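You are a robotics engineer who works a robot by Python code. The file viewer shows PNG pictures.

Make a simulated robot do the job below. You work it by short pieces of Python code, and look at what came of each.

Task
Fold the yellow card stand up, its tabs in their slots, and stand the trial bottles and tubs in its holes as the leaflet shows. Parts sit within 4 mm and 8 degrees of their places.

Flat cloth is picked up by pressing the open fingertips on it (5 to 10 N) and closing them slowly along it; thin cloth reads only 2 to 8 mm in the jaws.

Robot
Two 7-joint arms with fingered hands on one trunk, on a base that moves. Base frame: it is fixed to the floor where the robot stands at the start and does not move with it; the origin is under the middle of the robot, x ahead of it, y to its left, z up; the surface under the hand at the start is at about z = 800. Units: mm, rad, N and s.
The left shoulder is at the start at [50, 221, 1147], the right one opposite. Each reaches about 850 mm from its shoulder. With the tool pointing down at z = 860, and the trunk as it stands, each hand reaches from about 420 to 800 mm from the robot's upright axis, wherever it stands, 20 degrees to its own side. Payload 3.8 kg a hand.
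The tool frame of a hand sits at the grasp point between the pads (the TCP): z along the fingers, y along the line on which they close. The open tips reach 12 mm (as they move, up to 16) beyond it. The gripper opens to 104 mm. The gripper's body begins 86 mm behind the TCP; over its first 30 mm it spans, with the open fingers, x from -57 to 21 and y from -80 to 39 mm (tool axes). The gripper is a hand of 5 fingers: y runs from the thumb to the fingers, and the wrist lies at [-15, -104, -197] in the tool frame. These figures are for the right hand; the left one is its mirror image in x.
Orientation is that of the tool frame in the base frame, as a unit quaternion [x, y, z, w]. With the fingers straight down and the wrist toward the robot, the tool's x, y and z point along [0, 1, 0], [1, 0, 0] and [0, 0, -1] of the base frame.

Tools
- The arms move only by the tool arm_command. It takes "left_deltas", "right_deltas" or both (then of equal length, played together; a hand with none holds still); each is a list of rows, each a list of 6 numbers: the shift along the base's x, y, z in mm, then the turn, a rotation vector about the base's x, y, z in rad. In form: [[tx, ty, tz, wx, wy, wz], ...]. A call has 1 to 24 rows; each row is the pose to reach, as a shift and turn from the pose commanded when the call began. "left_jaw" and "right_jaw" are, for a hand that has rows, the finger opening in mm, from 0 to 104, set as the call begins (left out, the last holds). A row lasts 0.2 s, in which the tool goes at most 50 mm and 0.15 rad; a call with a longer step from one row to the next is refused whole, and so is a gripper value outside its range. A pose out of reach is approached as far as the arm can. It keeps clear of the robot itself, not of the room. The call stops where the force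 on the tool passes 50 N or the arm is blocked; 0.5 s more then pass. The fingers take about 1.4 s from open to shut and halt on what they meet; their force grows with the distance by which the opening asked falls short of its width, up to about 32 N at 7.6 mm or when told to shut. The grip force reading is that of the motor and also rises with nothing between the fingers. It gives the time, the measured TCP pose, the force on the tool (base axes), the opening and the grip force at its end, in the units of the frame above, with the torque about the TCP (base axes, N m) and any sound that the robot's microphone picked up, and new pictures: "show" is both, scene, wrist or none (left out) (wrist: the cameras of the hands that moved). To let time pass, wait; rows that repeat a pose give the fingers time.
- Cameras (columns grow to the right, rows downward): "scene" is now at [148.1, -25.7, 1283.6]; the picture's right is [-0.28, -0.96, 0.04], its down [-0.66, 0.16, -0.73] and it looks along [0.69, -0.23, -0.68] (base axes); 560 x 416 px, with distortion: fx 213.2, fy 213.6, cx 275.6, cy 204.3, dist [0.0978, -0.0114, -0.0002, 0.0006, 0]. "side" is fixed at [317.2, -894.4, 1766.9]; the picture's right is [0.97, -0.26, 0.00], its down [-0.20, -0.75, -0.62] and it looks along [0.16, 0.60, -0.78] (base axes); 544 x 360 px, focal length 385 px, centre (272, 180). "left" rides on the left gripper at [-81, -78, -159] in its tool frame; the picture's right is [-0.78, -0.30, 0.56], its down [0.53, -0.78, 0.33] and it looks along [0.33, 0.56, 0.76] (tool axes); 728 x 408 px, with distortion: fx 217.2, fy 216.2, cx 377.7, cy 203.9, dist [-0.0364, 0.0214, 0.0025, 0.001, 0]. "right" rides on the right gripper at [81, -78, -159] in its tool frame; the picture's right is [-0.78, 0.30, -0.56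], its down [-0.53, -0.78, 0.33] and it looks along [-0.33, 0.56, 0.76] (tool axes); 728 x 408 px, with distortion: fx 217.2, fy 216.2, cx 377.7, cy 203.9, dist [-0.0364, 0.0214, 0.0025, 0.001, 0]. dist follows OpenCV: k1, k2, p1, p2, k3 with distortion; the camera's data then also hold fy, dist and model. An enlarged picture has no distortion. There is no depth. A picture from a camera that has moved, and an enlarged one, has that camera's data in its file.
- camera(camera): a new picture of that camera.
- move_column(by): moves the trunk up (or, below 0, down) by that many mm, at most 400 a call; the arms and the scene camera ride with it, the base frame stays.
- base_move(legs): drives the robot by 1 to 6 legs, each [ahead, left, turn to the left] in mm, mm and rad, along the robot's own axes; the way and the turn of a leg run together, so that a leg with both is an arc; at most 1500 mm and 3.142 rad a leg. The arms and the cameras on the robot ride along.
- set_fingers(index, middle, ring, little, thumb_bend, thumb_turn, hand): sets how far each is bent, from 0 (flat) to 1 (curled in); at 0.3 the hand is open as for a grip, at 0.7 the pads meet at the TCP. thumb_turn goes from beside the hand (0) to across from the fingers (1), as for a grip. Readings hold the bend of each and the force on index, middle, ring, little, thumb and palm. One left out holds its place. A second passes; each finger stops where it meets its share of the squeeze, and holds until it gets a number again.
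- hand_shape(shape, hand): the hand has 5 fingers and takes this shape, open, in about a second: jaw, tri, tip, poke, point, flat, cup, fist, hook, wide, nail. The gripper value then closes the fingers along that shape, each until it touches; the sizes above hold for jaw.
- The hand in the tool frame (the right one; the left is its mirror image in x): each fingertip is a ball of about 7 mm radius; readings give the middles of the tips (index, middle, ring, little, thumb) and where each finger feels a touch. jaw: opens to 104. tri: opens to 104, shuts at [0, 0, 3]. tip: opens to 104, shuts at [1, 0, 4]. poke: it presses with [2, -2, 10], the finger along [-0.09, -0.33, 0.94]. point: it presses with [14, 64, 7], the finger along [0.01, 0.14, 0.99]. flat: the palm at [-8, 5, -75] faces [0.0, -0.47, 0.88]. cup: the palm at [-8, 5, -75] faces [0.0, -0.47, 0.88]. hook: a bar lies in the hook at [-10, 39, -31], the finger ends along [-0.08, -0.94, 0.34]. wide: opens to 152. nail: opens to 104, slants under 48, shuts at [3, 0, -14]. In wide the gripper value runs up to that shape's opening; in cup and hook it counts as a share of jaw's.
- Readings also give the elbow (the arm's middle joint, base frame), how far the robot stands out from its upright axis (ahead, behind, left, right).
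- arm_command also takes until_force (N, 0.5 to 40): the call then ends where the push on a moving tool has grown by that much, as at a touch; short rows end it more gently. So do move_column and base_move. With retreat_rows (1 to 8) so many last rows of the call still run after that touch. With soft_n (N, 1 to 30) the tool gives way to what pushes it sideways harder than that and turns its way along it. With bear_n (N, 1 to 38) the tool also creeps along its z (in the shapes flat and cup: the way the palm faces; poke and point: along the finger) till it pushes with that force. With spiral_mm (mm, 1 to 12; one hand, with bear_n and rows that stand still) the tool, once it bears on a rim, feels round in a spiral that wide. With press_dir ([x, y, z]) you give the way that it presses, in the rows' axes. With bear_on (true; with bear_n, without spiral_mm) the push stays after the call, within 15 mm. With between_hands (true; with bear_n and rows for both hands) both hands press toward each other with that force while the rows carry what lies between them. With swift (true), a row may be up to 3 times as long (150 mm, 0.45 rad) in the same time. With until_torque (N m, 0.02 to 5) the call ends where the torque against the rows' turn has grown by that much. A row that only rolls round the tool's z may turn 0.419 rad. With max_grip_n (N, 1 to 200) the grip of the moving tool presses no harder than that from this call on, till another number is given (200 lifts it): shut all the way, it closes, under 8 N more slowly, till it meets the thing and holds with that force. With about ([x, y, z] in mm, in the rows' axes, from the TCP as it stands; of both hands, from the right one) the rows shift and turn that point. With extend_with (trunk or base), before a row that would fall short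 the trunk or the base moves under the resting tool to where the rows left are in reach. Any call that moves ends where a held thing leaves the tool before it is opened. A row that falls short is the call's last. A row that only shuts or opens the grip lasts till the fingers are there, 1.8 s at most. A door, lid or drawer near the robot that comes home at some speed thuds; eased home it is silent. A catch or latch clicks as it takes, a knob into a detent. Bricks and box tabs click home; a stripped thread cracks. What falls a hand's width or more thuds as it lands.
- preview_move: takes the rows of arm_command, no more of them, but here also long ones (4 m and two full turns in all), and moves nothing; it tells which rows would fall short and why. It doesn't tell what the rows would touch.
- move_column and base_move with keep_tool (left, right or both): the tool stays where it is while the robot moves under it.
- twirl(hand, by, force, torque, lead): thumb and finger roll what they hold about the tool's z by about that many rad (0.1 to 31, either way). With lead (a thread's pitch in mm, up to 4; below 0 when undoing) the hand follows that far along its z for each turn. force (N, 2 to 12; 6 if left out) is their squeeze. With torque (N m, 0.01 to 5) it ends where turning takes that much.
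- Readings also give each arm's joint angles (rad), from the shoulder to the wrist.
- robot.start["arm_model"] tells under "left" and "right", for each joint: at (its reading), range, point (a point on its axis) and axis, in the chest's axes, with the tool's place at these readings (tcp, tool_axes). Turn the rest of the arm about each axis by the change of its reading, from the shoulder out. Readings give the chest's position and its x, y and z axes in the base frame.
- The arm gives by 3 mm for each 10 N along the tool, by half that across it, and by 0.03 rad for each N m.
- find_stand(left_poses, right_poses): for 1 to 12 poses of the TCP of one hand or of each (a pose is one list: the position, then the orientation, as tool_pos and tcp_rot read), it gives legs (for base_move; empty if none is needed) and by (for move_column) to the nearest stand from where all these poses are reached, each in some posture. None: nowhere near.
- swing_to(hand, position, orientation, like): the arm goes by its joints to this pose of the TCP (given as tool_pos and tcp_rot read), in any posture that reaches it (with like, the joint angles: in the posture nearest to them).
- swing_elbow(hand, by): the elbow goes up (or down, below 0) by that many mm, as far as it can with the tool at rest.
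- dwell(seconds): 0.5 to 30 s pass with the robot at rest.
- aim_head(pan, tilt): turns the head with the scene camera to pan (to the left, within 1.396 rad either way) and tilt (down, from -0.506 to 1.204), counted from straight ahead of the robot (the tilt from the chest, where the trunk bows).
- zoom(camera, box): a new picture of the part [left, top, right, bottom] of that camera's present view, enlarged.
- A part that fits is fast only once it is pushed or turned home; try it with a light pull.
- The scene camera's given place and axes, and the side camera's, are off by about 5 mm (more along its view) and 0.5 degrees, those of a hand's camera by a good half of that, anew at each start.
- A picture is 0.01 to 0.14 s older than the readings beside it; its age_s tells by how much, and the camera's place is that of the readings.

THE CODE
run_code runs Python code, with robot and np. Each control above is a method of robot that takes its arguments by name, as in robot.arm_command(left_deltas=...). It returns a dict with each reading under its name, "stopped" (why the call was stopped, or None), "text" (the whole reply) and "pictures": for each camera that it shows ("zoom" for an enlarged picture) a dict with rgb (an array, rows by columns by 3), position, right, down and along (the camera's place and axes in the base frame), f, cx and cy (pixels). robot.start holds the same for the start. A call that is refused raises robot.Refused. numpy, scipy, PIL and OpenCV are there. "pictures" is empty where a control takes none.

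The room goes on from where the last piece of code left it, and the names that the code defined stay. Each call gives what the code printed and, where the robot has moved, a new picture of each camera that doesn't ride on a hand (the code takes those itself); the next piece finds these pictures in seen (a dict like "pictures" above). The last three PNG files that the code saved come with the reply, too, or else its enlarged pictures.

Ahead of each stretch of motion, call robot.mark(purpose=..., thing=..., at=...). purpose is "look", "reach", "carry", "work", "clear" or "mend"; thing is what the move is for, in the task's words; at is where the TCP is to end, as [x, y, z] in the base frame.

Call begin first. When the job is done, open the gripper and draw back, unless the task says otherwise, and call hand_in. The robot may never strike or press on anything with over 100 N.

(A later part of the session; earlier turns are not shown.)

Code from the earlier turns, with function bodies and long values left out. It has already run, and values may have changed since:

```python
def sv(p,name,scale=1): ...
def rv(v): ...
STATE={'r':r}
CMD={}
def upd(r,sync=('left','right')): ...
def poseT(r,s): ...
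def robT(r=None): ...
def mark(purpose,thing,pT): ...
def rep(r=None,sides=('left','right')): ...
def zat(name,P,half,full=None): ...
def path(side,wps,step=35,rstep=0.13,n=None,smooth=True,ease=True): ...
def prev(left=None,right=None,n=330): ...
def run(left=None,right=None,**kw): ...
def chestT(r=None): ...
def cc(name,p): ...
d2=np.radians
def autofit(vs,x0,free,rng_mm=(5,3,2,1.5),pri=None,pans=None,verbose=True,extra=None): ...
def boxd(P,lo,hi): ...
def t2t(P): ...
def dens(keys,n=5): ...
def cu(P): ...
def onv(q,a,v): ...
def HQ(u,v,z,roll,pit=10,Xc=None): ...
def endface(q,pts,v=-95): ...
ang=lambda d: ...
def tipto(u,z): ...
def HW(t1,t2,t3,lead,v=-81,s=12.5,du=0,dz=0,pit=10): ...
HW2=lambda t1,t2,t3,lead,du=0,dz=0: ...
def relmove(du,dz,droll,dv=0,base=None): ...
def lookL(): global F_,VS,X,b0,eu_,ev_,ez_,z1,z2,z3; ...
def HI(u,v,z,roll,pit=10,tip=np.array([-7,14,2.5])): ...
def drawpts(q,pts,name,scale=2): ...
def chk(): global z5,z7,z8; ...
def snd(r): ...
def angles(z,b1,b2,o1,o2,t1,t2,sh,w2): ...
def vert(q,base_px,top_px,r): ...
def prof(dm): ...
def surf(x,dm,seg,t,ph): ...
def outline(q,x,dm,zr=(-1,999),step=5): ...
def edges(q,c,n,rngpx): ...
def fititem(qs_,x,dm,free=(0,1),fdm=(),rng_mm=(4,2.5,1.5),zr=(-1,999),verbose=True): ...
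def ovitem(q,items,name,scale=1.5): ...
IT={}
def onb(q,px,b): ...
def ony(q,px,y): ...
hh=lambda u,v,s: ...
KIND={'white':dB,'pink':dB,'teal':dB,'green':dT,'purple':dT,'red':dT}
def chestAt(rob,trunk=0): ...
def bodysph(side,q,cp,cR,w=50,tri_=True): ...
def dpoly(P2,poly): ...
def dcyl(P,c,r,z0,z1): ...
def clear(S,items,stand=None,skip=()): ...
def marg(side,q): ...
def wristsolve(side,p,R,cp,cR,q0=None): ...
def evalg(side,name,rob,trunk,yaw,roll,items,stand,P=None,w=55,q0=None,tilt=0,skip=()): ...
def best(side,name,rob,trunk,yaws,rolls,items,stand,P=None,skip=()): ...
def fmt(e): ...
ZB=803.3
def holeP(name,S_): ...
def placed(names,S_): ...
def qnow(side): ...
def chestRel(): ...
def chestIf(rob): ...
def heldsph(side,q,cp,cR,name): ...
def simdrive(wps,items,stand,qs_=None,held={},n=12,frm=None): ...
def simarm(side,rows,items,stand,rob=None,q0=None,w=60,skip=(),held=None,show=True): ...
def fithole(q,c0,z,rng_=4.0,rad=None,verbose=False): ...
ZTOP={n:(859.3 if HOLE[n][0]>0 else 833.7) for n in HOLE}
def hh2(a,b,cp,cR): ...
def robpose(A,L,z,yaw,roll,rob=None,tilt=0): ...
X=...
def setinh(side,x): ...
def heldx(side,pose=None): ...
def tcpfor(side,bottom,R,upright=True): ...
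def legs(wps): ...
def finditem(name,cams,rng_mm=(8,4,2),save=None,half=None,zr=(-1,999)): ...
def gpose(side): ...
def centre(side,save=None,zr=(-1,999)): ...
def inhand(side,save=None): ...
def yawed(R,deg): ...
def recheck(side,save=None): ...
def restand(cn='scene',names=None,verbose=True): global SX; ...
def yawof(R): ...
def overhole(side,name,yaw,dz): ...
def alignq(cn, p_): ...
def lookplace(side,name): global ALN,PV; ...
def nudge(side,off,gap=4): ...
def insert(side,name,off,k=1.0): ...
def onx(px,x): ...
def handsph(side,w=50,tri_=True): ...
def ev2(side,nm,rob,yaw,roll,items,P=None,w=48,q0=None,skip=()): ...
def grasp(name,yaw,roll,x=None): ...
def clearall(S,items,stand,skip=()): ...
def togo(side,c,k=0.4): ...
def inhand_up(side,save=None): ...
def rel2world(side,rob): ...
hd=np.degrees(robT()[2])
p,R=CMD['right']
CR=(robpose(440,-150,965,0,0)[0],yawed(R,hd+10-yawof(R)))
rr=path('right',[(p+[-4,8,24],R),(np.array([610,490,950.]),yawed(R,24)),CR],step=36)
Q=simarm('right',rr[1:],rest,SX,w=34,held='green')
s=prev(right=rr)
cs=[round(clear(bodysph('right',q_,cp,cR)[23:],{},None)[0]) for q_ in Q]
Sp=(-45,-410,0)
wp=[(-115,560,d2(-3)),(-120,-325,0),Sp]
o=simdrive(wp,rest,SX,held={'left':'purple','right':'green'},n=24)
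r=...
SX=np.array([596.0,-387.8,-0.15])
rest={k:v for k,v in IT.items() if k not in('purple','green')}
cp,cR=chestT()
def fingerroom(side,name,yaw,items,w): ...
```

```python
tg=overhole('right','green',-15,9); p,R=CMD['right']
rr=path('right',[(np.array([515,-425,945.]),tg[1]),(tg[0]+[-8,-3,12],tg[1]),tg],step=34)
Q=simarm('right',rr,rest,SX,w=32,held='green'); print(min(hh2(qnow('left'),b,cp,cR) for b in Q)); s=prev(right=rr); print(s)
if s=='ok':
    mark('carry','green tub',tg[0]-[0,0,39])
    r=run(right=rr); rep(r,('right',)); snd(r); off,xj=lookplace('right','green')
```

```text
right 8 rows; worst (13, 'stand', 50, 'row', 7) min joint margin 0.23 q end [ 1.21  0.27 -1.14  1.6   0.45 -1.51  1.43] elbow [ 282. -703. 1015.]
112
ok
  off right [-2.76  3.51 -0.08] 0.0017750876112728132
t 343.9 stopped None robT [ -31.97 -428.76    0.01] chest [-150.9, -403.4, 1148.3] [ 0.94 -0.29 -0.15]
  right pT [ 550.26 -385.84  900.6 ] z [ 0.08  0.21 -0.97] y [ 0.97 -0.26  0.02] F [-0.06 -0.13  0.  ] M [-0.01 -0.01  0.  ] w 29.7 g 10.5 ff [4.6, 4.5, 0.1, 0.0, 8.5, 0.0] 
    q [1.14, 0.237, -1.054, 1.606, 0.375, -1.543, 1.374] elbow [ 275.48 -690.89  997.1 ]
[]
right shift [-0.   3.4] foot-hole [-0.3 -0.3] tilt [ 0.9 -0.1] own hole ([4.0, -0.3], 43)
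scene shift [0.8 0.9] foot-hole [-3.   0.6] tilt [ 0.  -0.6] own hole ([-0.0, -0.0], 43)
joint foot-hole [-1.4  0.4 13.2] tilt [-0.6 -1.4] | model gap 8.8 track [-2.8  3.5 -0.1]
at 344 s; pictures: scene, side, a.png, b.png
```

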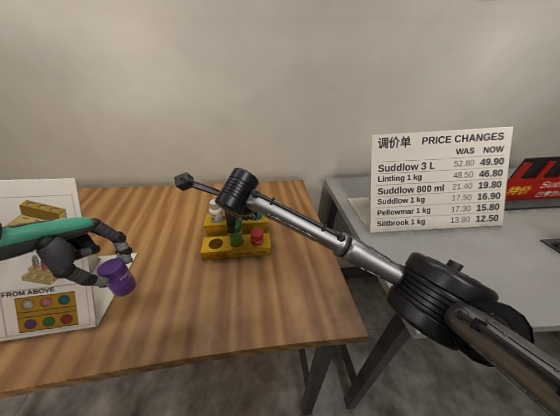

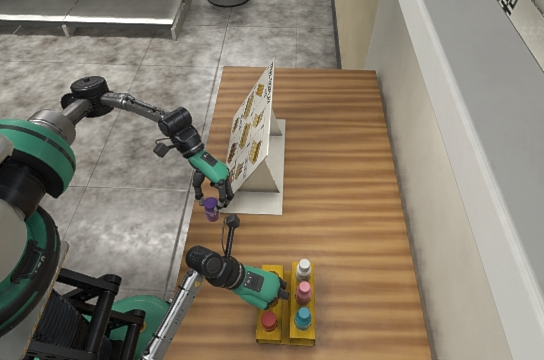

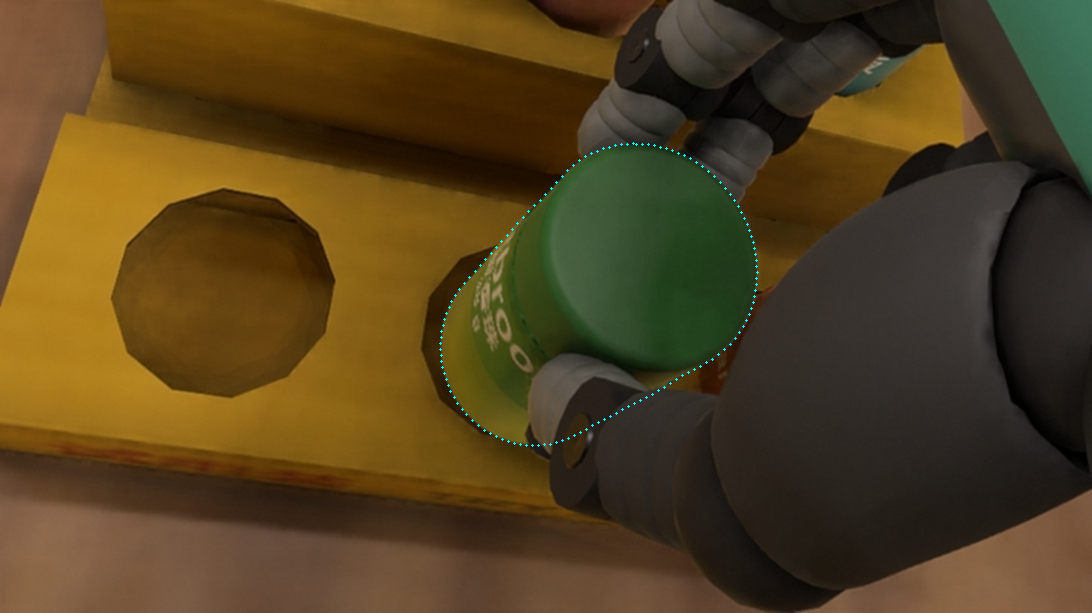

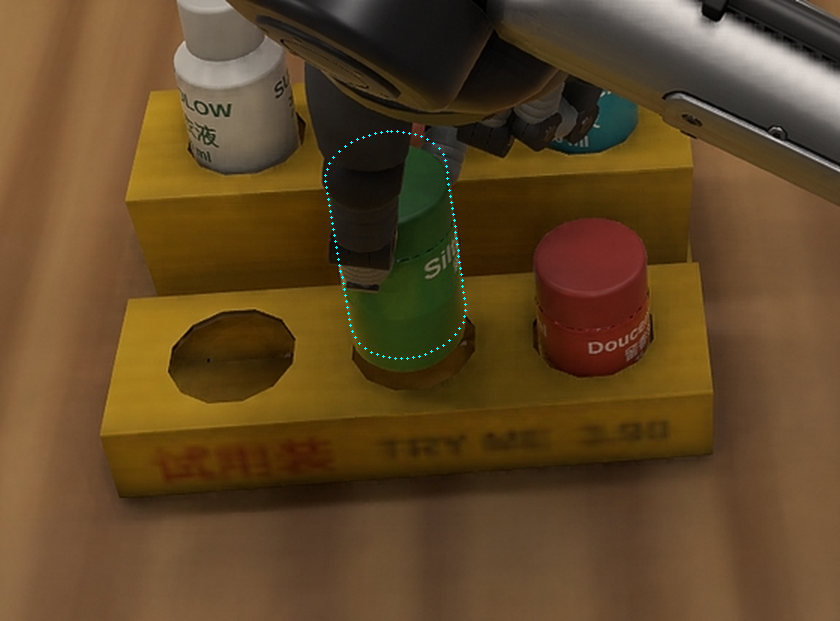

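```python
def lookplace2(side,name,open_):
    xh=heldx(side); dm=KIND[name]; Hc=np.r_[holeP(name,SX)[:2],ZTOP[name]]
    PV={side:zat(side,(Hc+xh[:3]+[0,0,dm[4]*.6])/2,95),'scene':zat('scene',Hc+[0,0,dm[4]*.3],48)}; QQ=[]
    for cn,p_ in PV.items():
        q=dict(cc(cn,p_)); ds=[]
        for n in open_:
            o=fithole(q,holeP(n,SX),ZTOP[n],rng_=6,rad=19.78)
            if o and o[2]>30: ds.append((o[0][:2]-holeP(n,SX)[:2],o[2]))
        sh=np.average([d[0] for d in ds],axis=0,weights=[d[1]**2 for d in ds]) if ds else np.zeros(2)
        q['position']=np.array(q['position'])-np.r_[sh,0]; QQ.append(q)
        x,_=fititem([q],xh-np.r_[sh,0,0,0],dm,free=(0,1,3,4),rng_mm=(4,2.5,1.5),verbose=False)
        print(cn,'holes',[(d[0].round(1).tolist(),d[1]) for d in ds],'foot-hole',(x[:2]-Hc[:2]).round(1),'tilt',np.degrees(x[3:]).round(1))
        if cn==side: x0=x
    x,_=fititem(QQ,x0,dm,free=(0,1,2,3,4),rng_mm=(3,2,1.5),verbose=False)
    for q,f in zip(QQ,('a.png','b.png')): ovitem(q,[(x,dm)],f)
    print('joint foot-hole',(x[:3]-Hc).round(1),'tilt',np.degrees(x[3:]).round(1),'| model gap %.1f'%(xh[2]-Hc[2]),'track',(poseT(STATE['r'],side)[0]-CMD[side][0]).round(1))
    return x[:3]-Hc,x
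off,xj=lookplace2('right','green',('green','purple'))
```

```text
right holes [([3.5, 3.1], 42), ([3.9, 3.2], 96)] foot-hole [-4.8 -0.1] tilt [ 0.8 -0. ]
scene holes [([0.3, 0.9], 43), ([0.6, 0.8], 96)] foot-hole [-3.   0.6] tilt [ 0.1 -1.1]
joint foot-hole [-5.4  0.2 11.5] tilt [-0.1 -0.8] | model gap 8.9 track [-2.8  3.5 -0.1]
at 344 s; pictures: a.png, b.png
```

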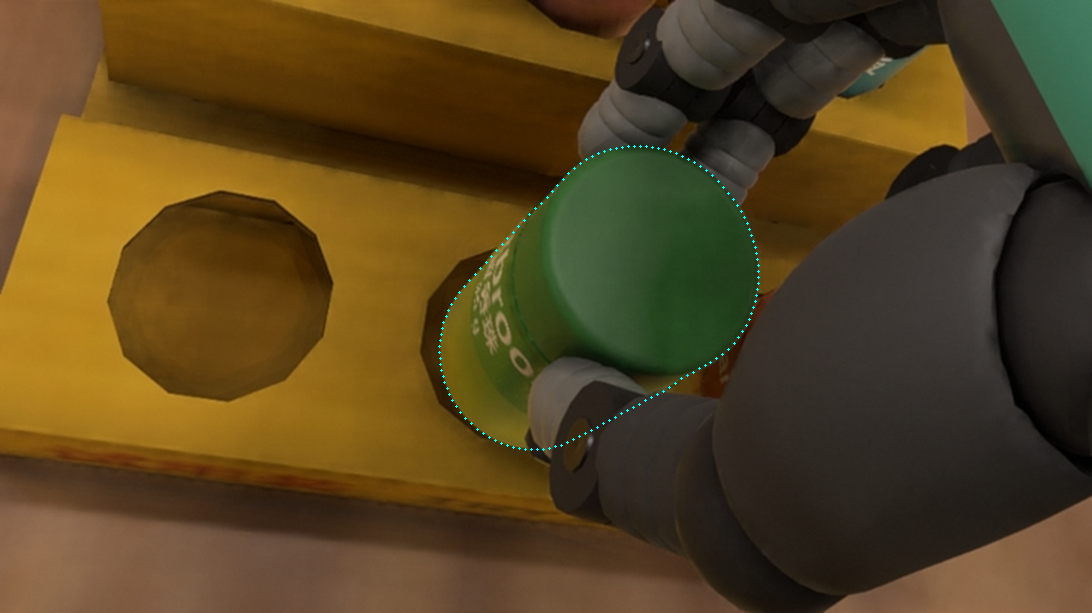

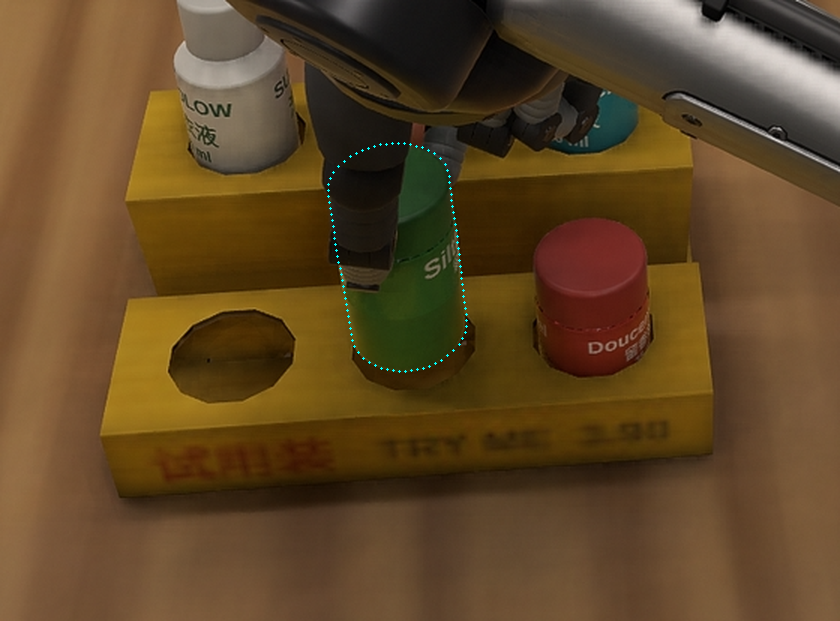

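```python
r=nudge('right',np.array([-3.2,-1.0,10.0])); off,xj=lookplace2('right','green',('green','purple'))
```

```text
F [-0.3, 0.9, -0.5] None
right holes [([3.4, 2.1], 48), ([3.8, 2.3], 96)] foot-hole [-1.4  0.7] tilt [ 0.9 -0. ]
scene holes [([0.4, 0.9], 44), ([0.5, 0.8], 96)] foot-hole [0.3 1.3] tilt [ 0.  -1.1]
joint foot-hole [-2.   1.1  5.6] tilt [ 0.  -0.8] | model gap 3.1 track [-1.7  2.3  0.1]
at 345 s; pictures: scene, side, a.png, b.png
```

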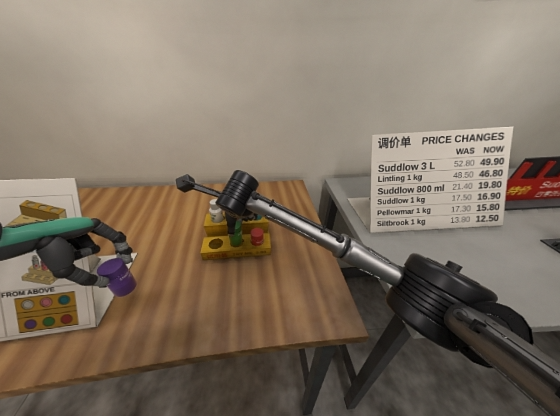

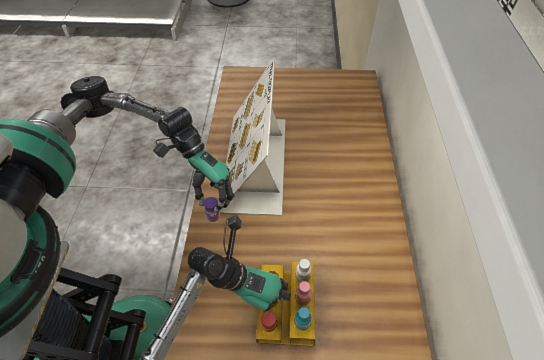

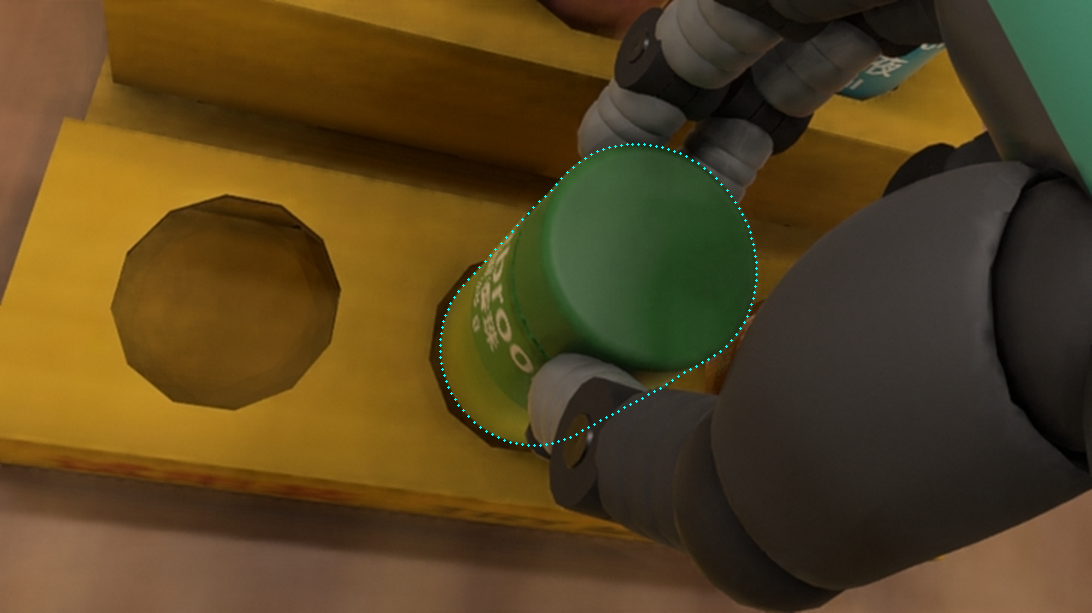

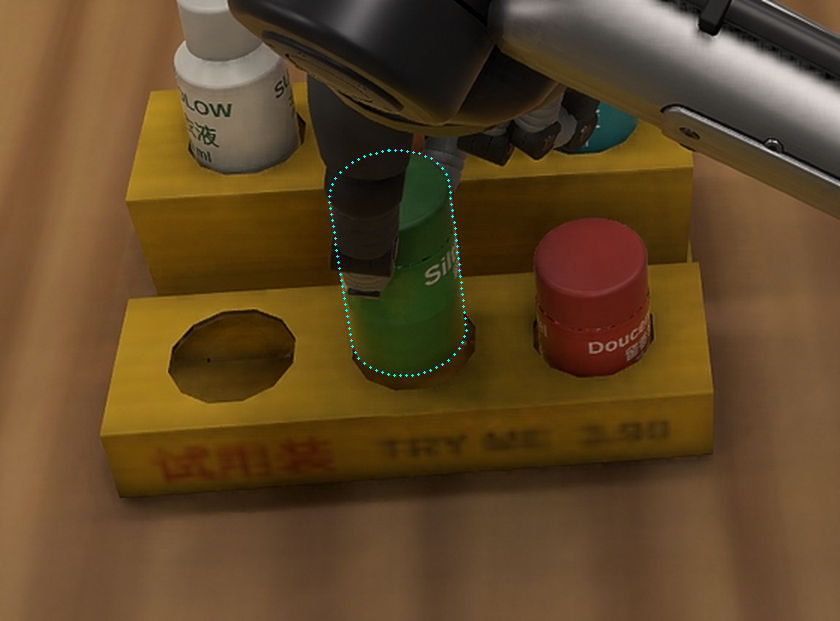

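```python
left_=insert('right','green',np.array([-1.8,1.0,5.0]),k=0.6)
```

```text
STOPPED stopped in row 7 (right hand): the force on the tool changed by as much as was asked; the commanded pose now lies on the row's line, as far along as the tool got
t 347.3 stopped stopped in row 7 (right hand): the force on the tool changed by as much as was asked; the commanded pose now lies on the row's line, as far along as the tool got robT [ -32.   -428.67    0.01] chest [-150.7, -403.3, 1148.2] [ 0.94 -0.29 -0.15]
  right pT [ 556.42 -386.68  860.8 ] z [ 0.08  0.22 -0.97] y [ 0.97 -0.26  0.02] F [-0.73 -0.03  0.8 ] M [0.   0.02 0.  ] w 28.6 g 10.0 ff [4.6, 5.2, 0.0, 0.0, 8.5, 0.1] 
    q [1.084, 0.237, -1.079, 1.557, 0.326, -1.457, 1.382] elbow [ 266.09 -690.15  983.5 ]
[]
foot above base about 1.4
at 347 s; pictures: scene, side, a.png, b.png
```

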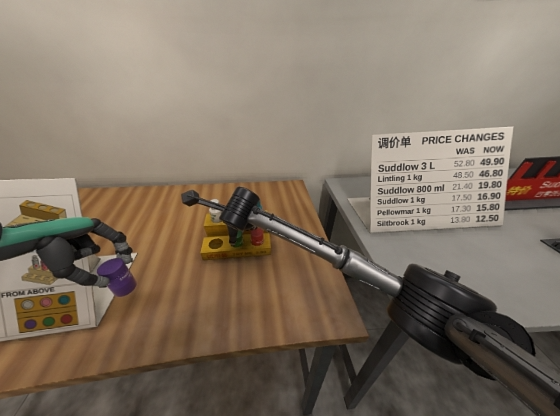

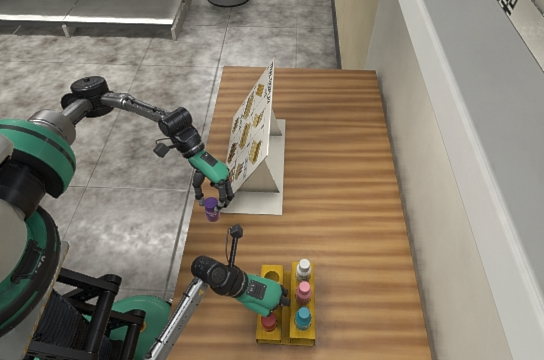

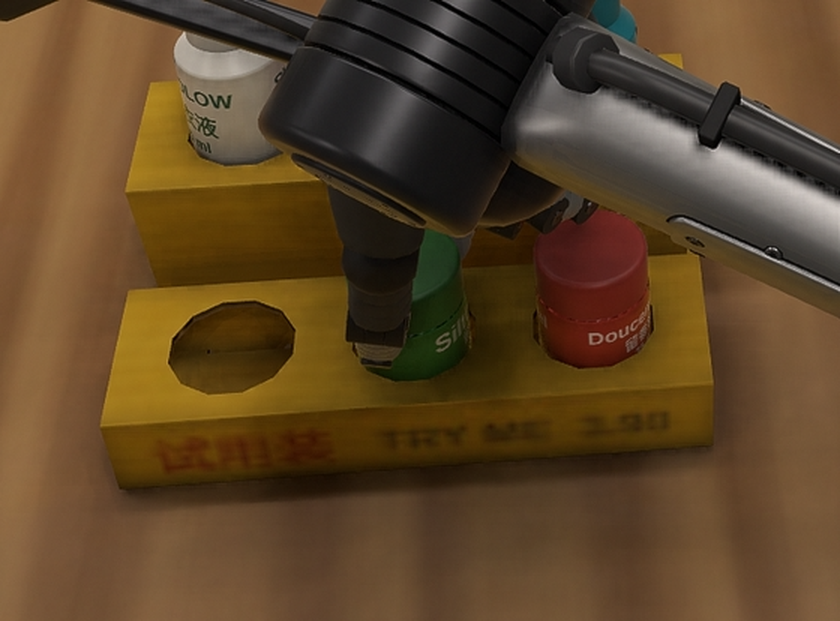

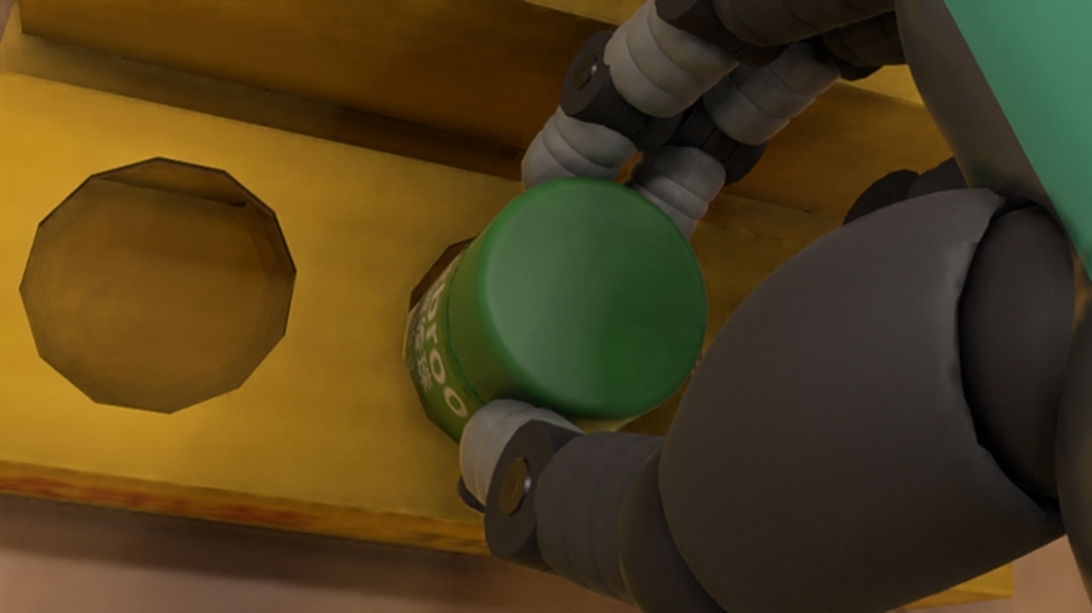

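```python
p,R=CMD['right']; TR=robpose(420,-220,990,10,18); mark('clear','green tub',TR[0])
r=run(right=[(p,R)],right_jaw=43); print(r['right_width'],r['right_finger forces'],r['right_contact_force']); snd(r)
IT['green']=np.r_[holeP('green',SX),0,0]; rest={k:v for k,v in IT.items() if k!='purple'}
rr=path('right',[(p+[-1,-3,30],R),(p+[-35,-40,75],R),TR],step=38)
tg=overhole('left','purple',16,9)
rl=path('left',[(np.array([515,-295,945.]),tg[1]),(tg[0]+[-8,3,12],tg[1]),tg],step=34)
cp,cR=chestT(); best_=None
for delay in (2,3,4,5):
    rl2=[CMD['left']]*delay+rl; rr2=rr+[rr[-1]]*(len(rl2)-len(rr))
    Q=simarm('left',rl2,rest,SX,w=32,held='purple',show=delay==2); QR=simarm('right',rr2,rest,SX,w=43,show=delay==2)
    d=min(hh2(a,b,cp,cR) for a,b in zip(Q,QR)); s=prev(left=rl2,right=rr2); print(delay,d,s)
    if best_ is None and d>55 and s=='ok': best_=(rl2,rr2)
if best_ and r['right_width']>38:
    mark('carry','purple tub',tg[0]-[0,0,39])
    r=run(left=best_[0],right=best_[1]); rep(r); snd(r); off,xj=lookplace2('left','purple',('purple',))
```

```text
42.2 [0.0, 0.1, 0.0, 0.1, 0.0, 0.0] [0.5, 0.4, 0.2]
[]
left 9 rows; worst (12, 'stand', 50, 'row', 8) min joint margin 0.27 q end [ 0.94  0.62 -0.81  1.84  0.56 -1.35  1.24] elbow [209. -54. 982.]
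right 10 rows; worst (17, 'green', 27, 'row', 0) min joint margin 0.15 q end [ 0.69  1.65 -0.46  2.36  1.53 -0.89  0.74] elbow [  44. -942. 1166.]
Traceback (most recent call last):
  File "code249", line 11, in <module>
    d=min(hh2(a,b,cp,cR) for a,b in zip(Q,QR)); s=prev(left=rl2,right=rr2); print(delay,d,s)
                                                  ~~~~^^^^^^^^^^^^^^^^^^^^
  File "code16", line 36, in prev
    t=robot.preview_move(**kw)['text']
      ~~~~~~~~~~~~~~~~~~^^^^^^
Refused: give rows for one hand, or as many for the one as for the other
at 349 s; pictures: scene, side
```

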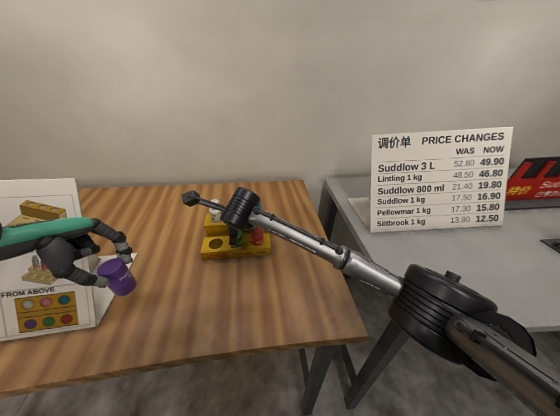

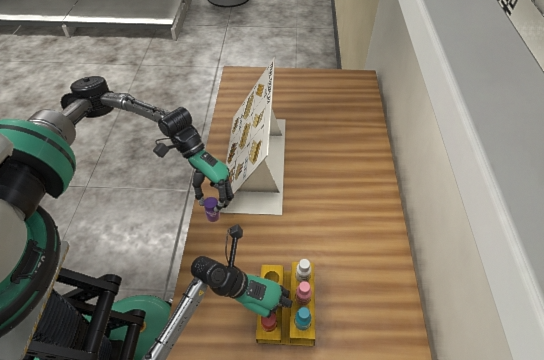

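```python
best_=None
for delay in (3,4,5,6):
    rl2=[CMD['left']]*delay+rl; N=max(len(rl2),len(rr)); rl2=rl2+[rl2[-1]]*(N-len(rl2)); rr2=rr+[rr[-1]]*(N-len(rr))
    Q=simarm('left',rl2,rest,SX,w=32,held='purple',show=False); QR=simarm('right',rr2,rest,SX,w=43,show=False)
    d=min(hh2(a,b,cp,cR) for a,b in zip(Q,QR)); s=prev(left=rl2,right=rr2); print(delay,d,s)
    if best_ is None and d>55 and s=='ok': best_=(rl2,rr2)
if best_:
    mark('carry','purple tub',tg[0]-[0,0,39])
    r=run(left=best_[0],right=best_[1]); rep(r); snd(r); off,xj=lookplace2('left','purple',('purple',))
```

```text
3 113 ok
4 113 ok
5 113 ok
6 113 ok
t 351.8 stopped None robT [ -31.22 -430.1     0.01] chest [-151.7, -402.6, 1148.0] [ 0.94 -0.29 -0.15]
  left pT [ 553.59 -327.14  899.7 ] z [ 0.09 -0.33 -0.94] y [ 0.96  0.28 -0.  ] F [-0.06 -0.13 -0.2 ] M [ 0.04  0.   -0.02] w 30.8 g 7.1 ff [2.7, 4.4, 0.0, 0.0, 6.5, 0.1] 
    q [0.908, 0.593, -0.766, 1.845, 0.532, -1.375, 1.203] elbow [204.43 -60.91 973.1 ]
  right pT [ 387.84 -645.13  990.2 ] z [-0.06  0.3  -0.95] y [0.98 0.18 0.  ] F [-0.48 -0.47 -0.2 ] M [ 0.02 -0.02  0.01] w 42.2 g 0.0 ff [0.0, 0.0, 0.1, 0.1, 0.0, 0.1] 
    q [0.468, 1.758, -0.265, 2.365, 1.58, -0.792, 0.74] elbow [  41.28 -940.58 1195.4 ]
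[]
left holes [([2.8, -2.3], 44)] foot-hole [-5.3  2.9] tilt [ 0.2 -0.6]
scene holes [([0.2, 0.4], 46)] foot-hole [-15.    0.4] tilt [-7.8 28.8]
joint foot-hole [-5.1  3.   8.9] tilt [ 0.1 -0.7] | model gap 9.0 track [-0.3  1.3  0.1]
at 352 s; pictures: scene, side, a.png, b.png
```

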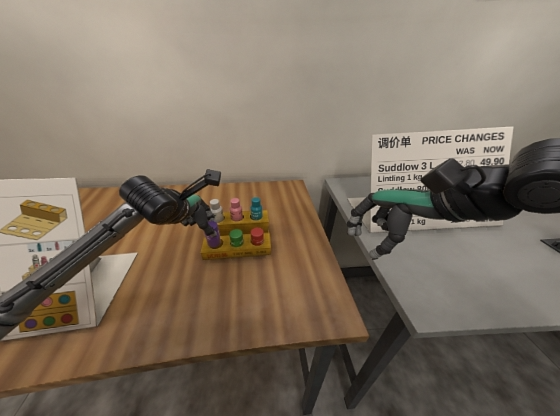

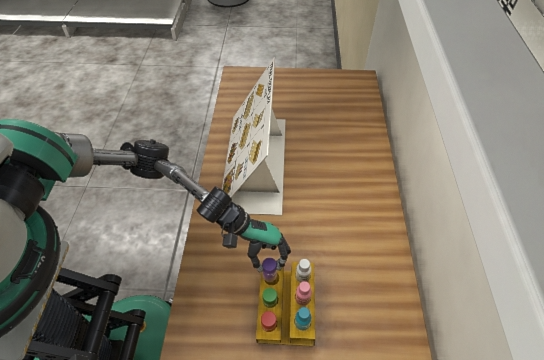

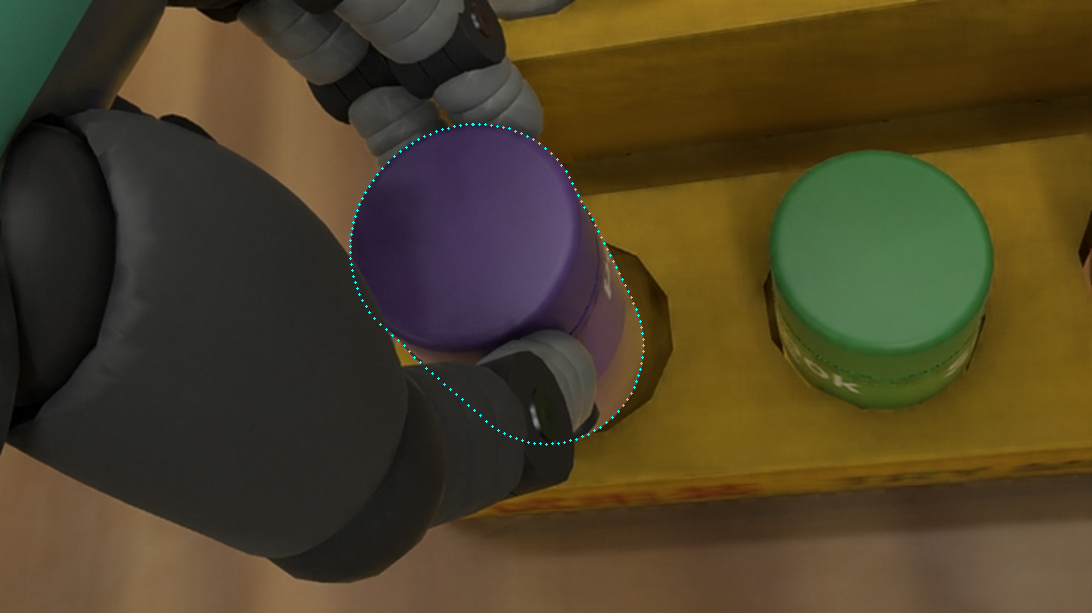

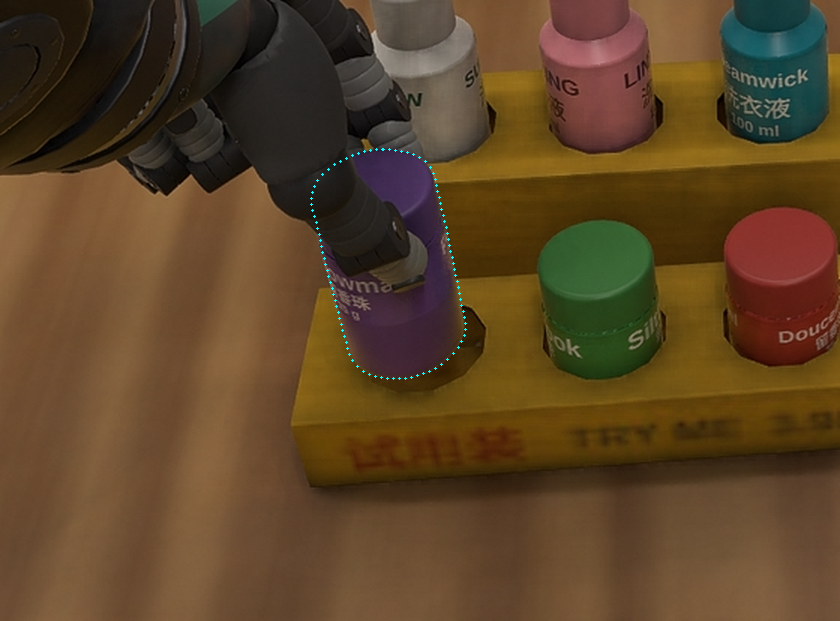

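```python
r=nudge('left',np.array([-4.4,2.1,8.9])); off,xj=lookplace2('left','purple',('purple',))
```

```text
F [-0.3, -0.6, -1.0] None
left holes [([4.2, -1.4], 38)] foot-hole [-0.9  0.6] tilt [-0.2  0. ]
scene holes [([0.3, 0.9], 64)] foot-hole [-0.3  0.5] tilt [-0.5 -1.1]
joint foot-hole [-0.6  0.5  3.7] tilt [-0.4 -0.2] | model gap 3.9 track [-2.1  0.6 -0.2]
at 353 s; pictures: scene, side, a.png, b.png
```

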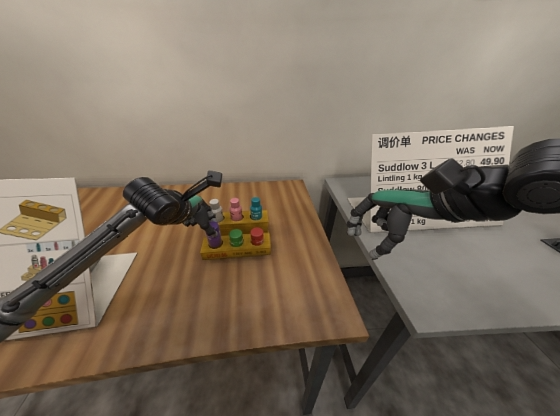

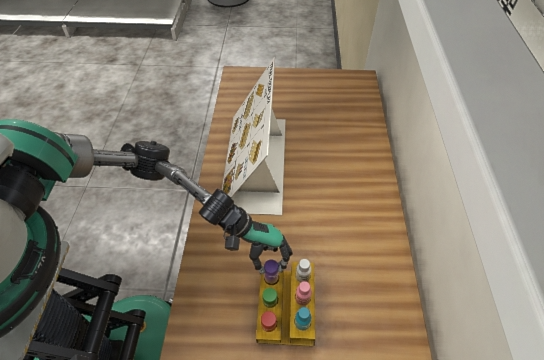

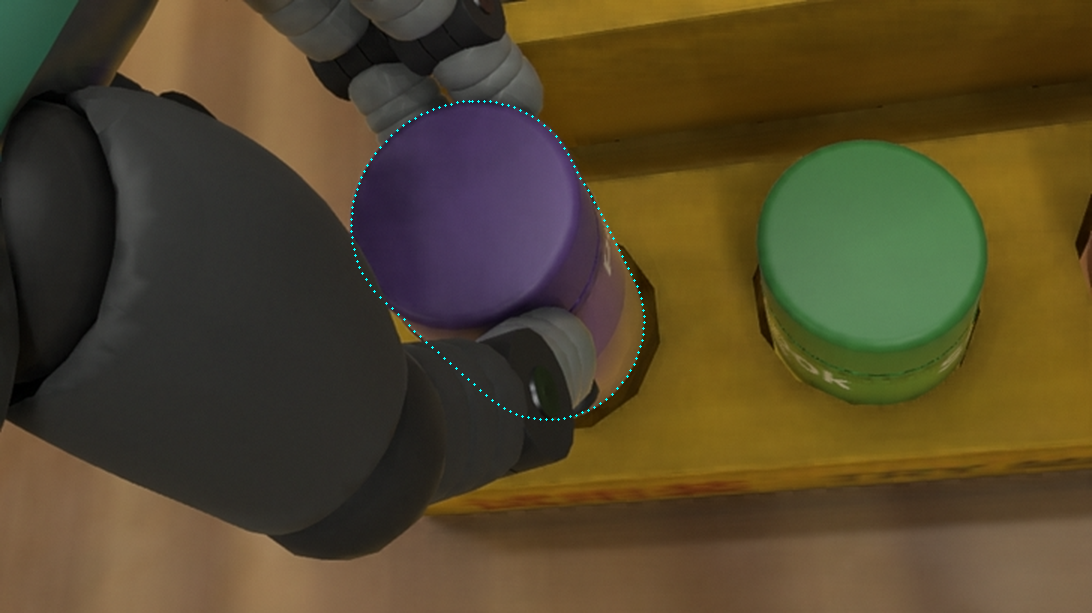

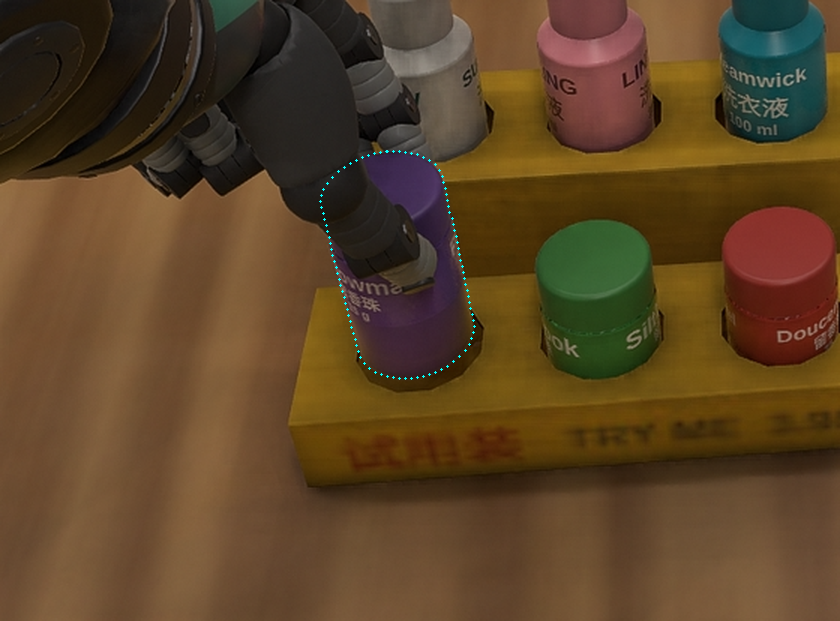

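```python
left_=insert('left','purple',np.array([-0.3,0.4,3.8]),k=0.6)
```

```text
STOPPED stopped in row 7 (left hand): the force on the tool changed by as much as was asked; the commanded pose now lies on the row's line, as far along as the tool got
t 355.3 stopped stopped in row 7 (left hand): the force on the tool changed by as much as was asked; the commanded pose now lies on the row's line, as far along as the tool got robT [ -31.19 -430.19    0.01] chest [-149.8, -403.6, 1147.2] [ 0.94 -0.29 -0.15]
  left pT [ 554.95 -330.7   861.8 ] z [ 0.09 -0.33 -0.94] y [ 0.96  0.28 -0.  ] F [-0.37  1.14  0.6 ] M [ 0.02 -0.07  0.02] w 28.6 g 7.6 ff [2.6, 4.5, 0.0, 0.0, 6.7, 0.0] 
    q [0.86, 0.588, -0.803, 1.794, 0.482, -1.285, 1.216] elbow [198.53 -62.51 965.3 ]
[]
foot above base about 1.5
at 355 s; pictures: scene, side, a.png, b.png
```

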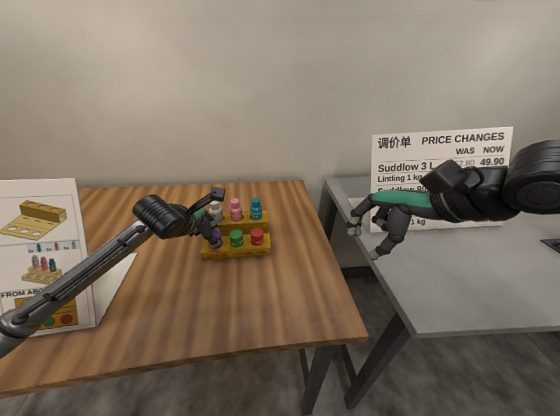

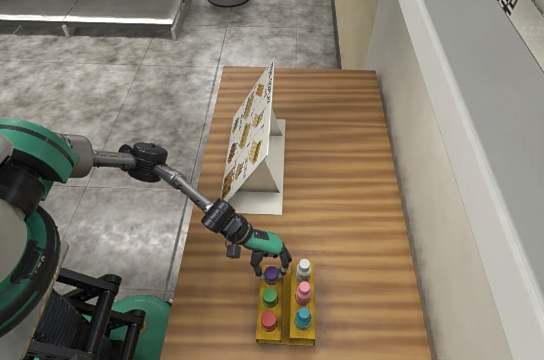

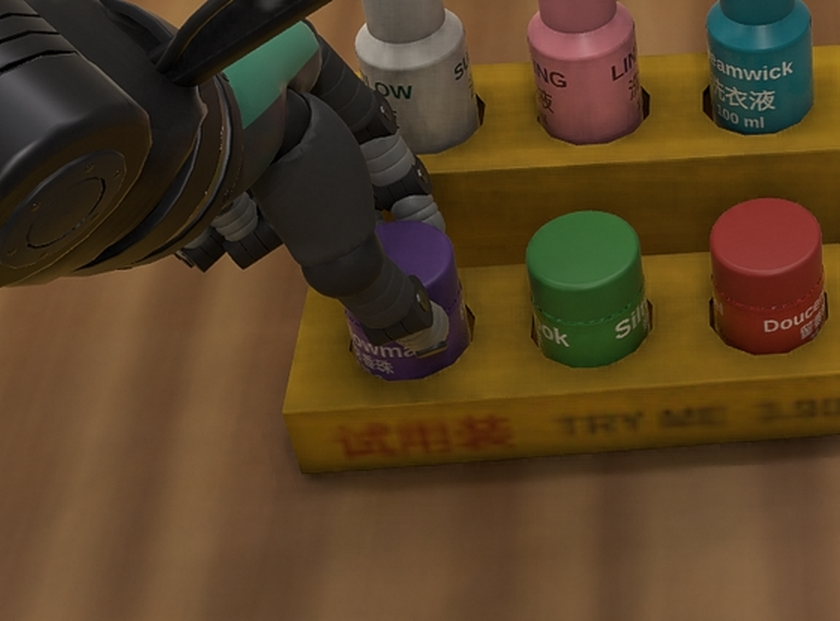

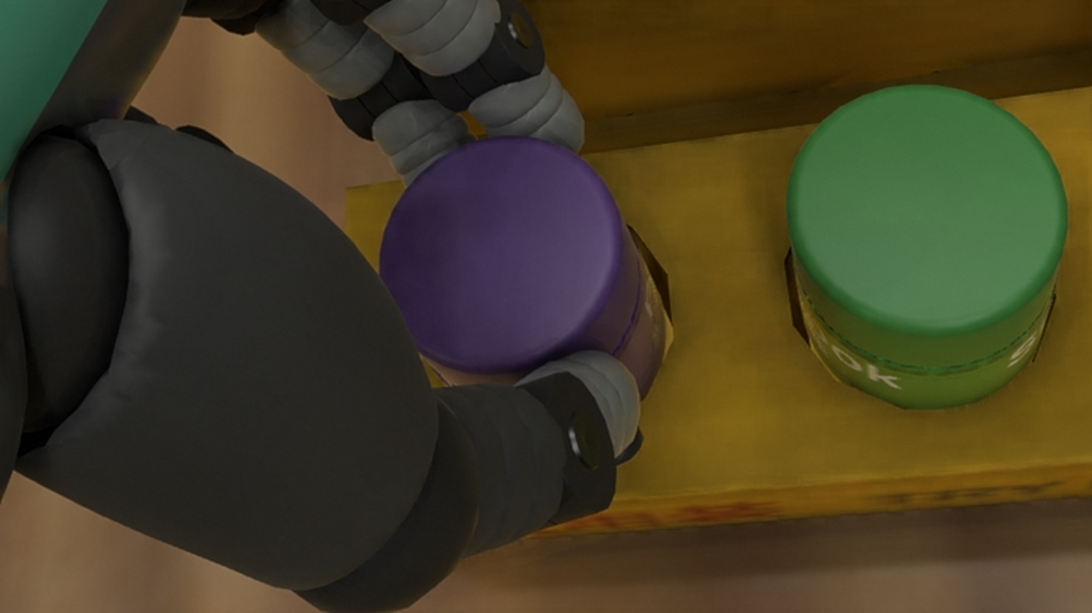

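```python
p,R=CMD['left']; TL=robpose(415,190,1000,-12,-22); mark('clear','purple tub',TL[0])
r=run(left=[(p+[0,0,-0.8],R)],left_jaw=43); print(r['left_width'],r['left_finger forces'],r['left_contact_force']); snd(r)
IT['purple']=np.r_[holeP('purple',SX),0,0]
rl=path('left',[(p+[-1,4,30],R),(p+[-40,35,78],R),TL],step=38); simarm('left',rl,IT,SX,w=43); s=prev(left=rl); print(s)
if s=='ok' and r['left_width']>30 and max(r['left_finger forces'])<1.5:
    r=run(left=rl); rep(r); snd(r)
    fs=zat('scene',np.r_[SX[:2],855],52); fd=zat('side',np.r_[SX[:2],860],62); fr=zat('right',np.r_[SX[:2],835],90)
    sv(fs,'a.png',2); sv(fd,'b.png',2); sv(fr,'c.png',2)
```

```text
42.2 [0.0, 0.0, 0.0, 0.0, 0.0, 0.0] [0.1, 1.0, 0.0]
[]
left 7 rows; worst (18, 'purple', 6, 'row', 0) min joint margin 0.15 q end [ 0.44  1.52 -0.16  2.37  1.52 -0.98  0.76] elbow [  49.   83. 1132.]
ok
t 359.2 stopped None robT [ -31.16 -430.29    0.01] chest [-150.5, -404.9, 1146.9] [ 0.94 -0.29 -0.15]
  left pT [ 381.25 -234.25 1001.8 ] z [-0.07 -0.37 -0.93] y [ 0.98 -0.2  -0.  ] F [-0.7  -0.12 -0.4 ] M [ 0.01 -0.01  0.  ] w 42.2 g 0.1 ff [0.1, 0.1, 0.0, 0.0, 0.0, 0.0] 
    q [0.342, 1.367, -0.005, 2.358, 1.464, -1.115, 0.737] elbow [  56.98   78.66 1090.2 ]
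  right pT [ 388.28 -645.51  989.9 ] z [-0.05  0.3  -0.95] y [0.98 0.18 0.  ] F [0.14 1.52 0.  ] M [-0.03 -0.01  0.  ] w 42.2 g 0.0 ff [0.1, 0.1, 0.0, 0.0, 0.1, 0.0] 
    q [0.471, 1.758, -0.265, 2.367, 1.578, -0.796, 0.74] elbow [  40.65 -939.63 1197.7 ]
[]
at 359 s; pictures: scene, side, a.png, b.png, c.png
```

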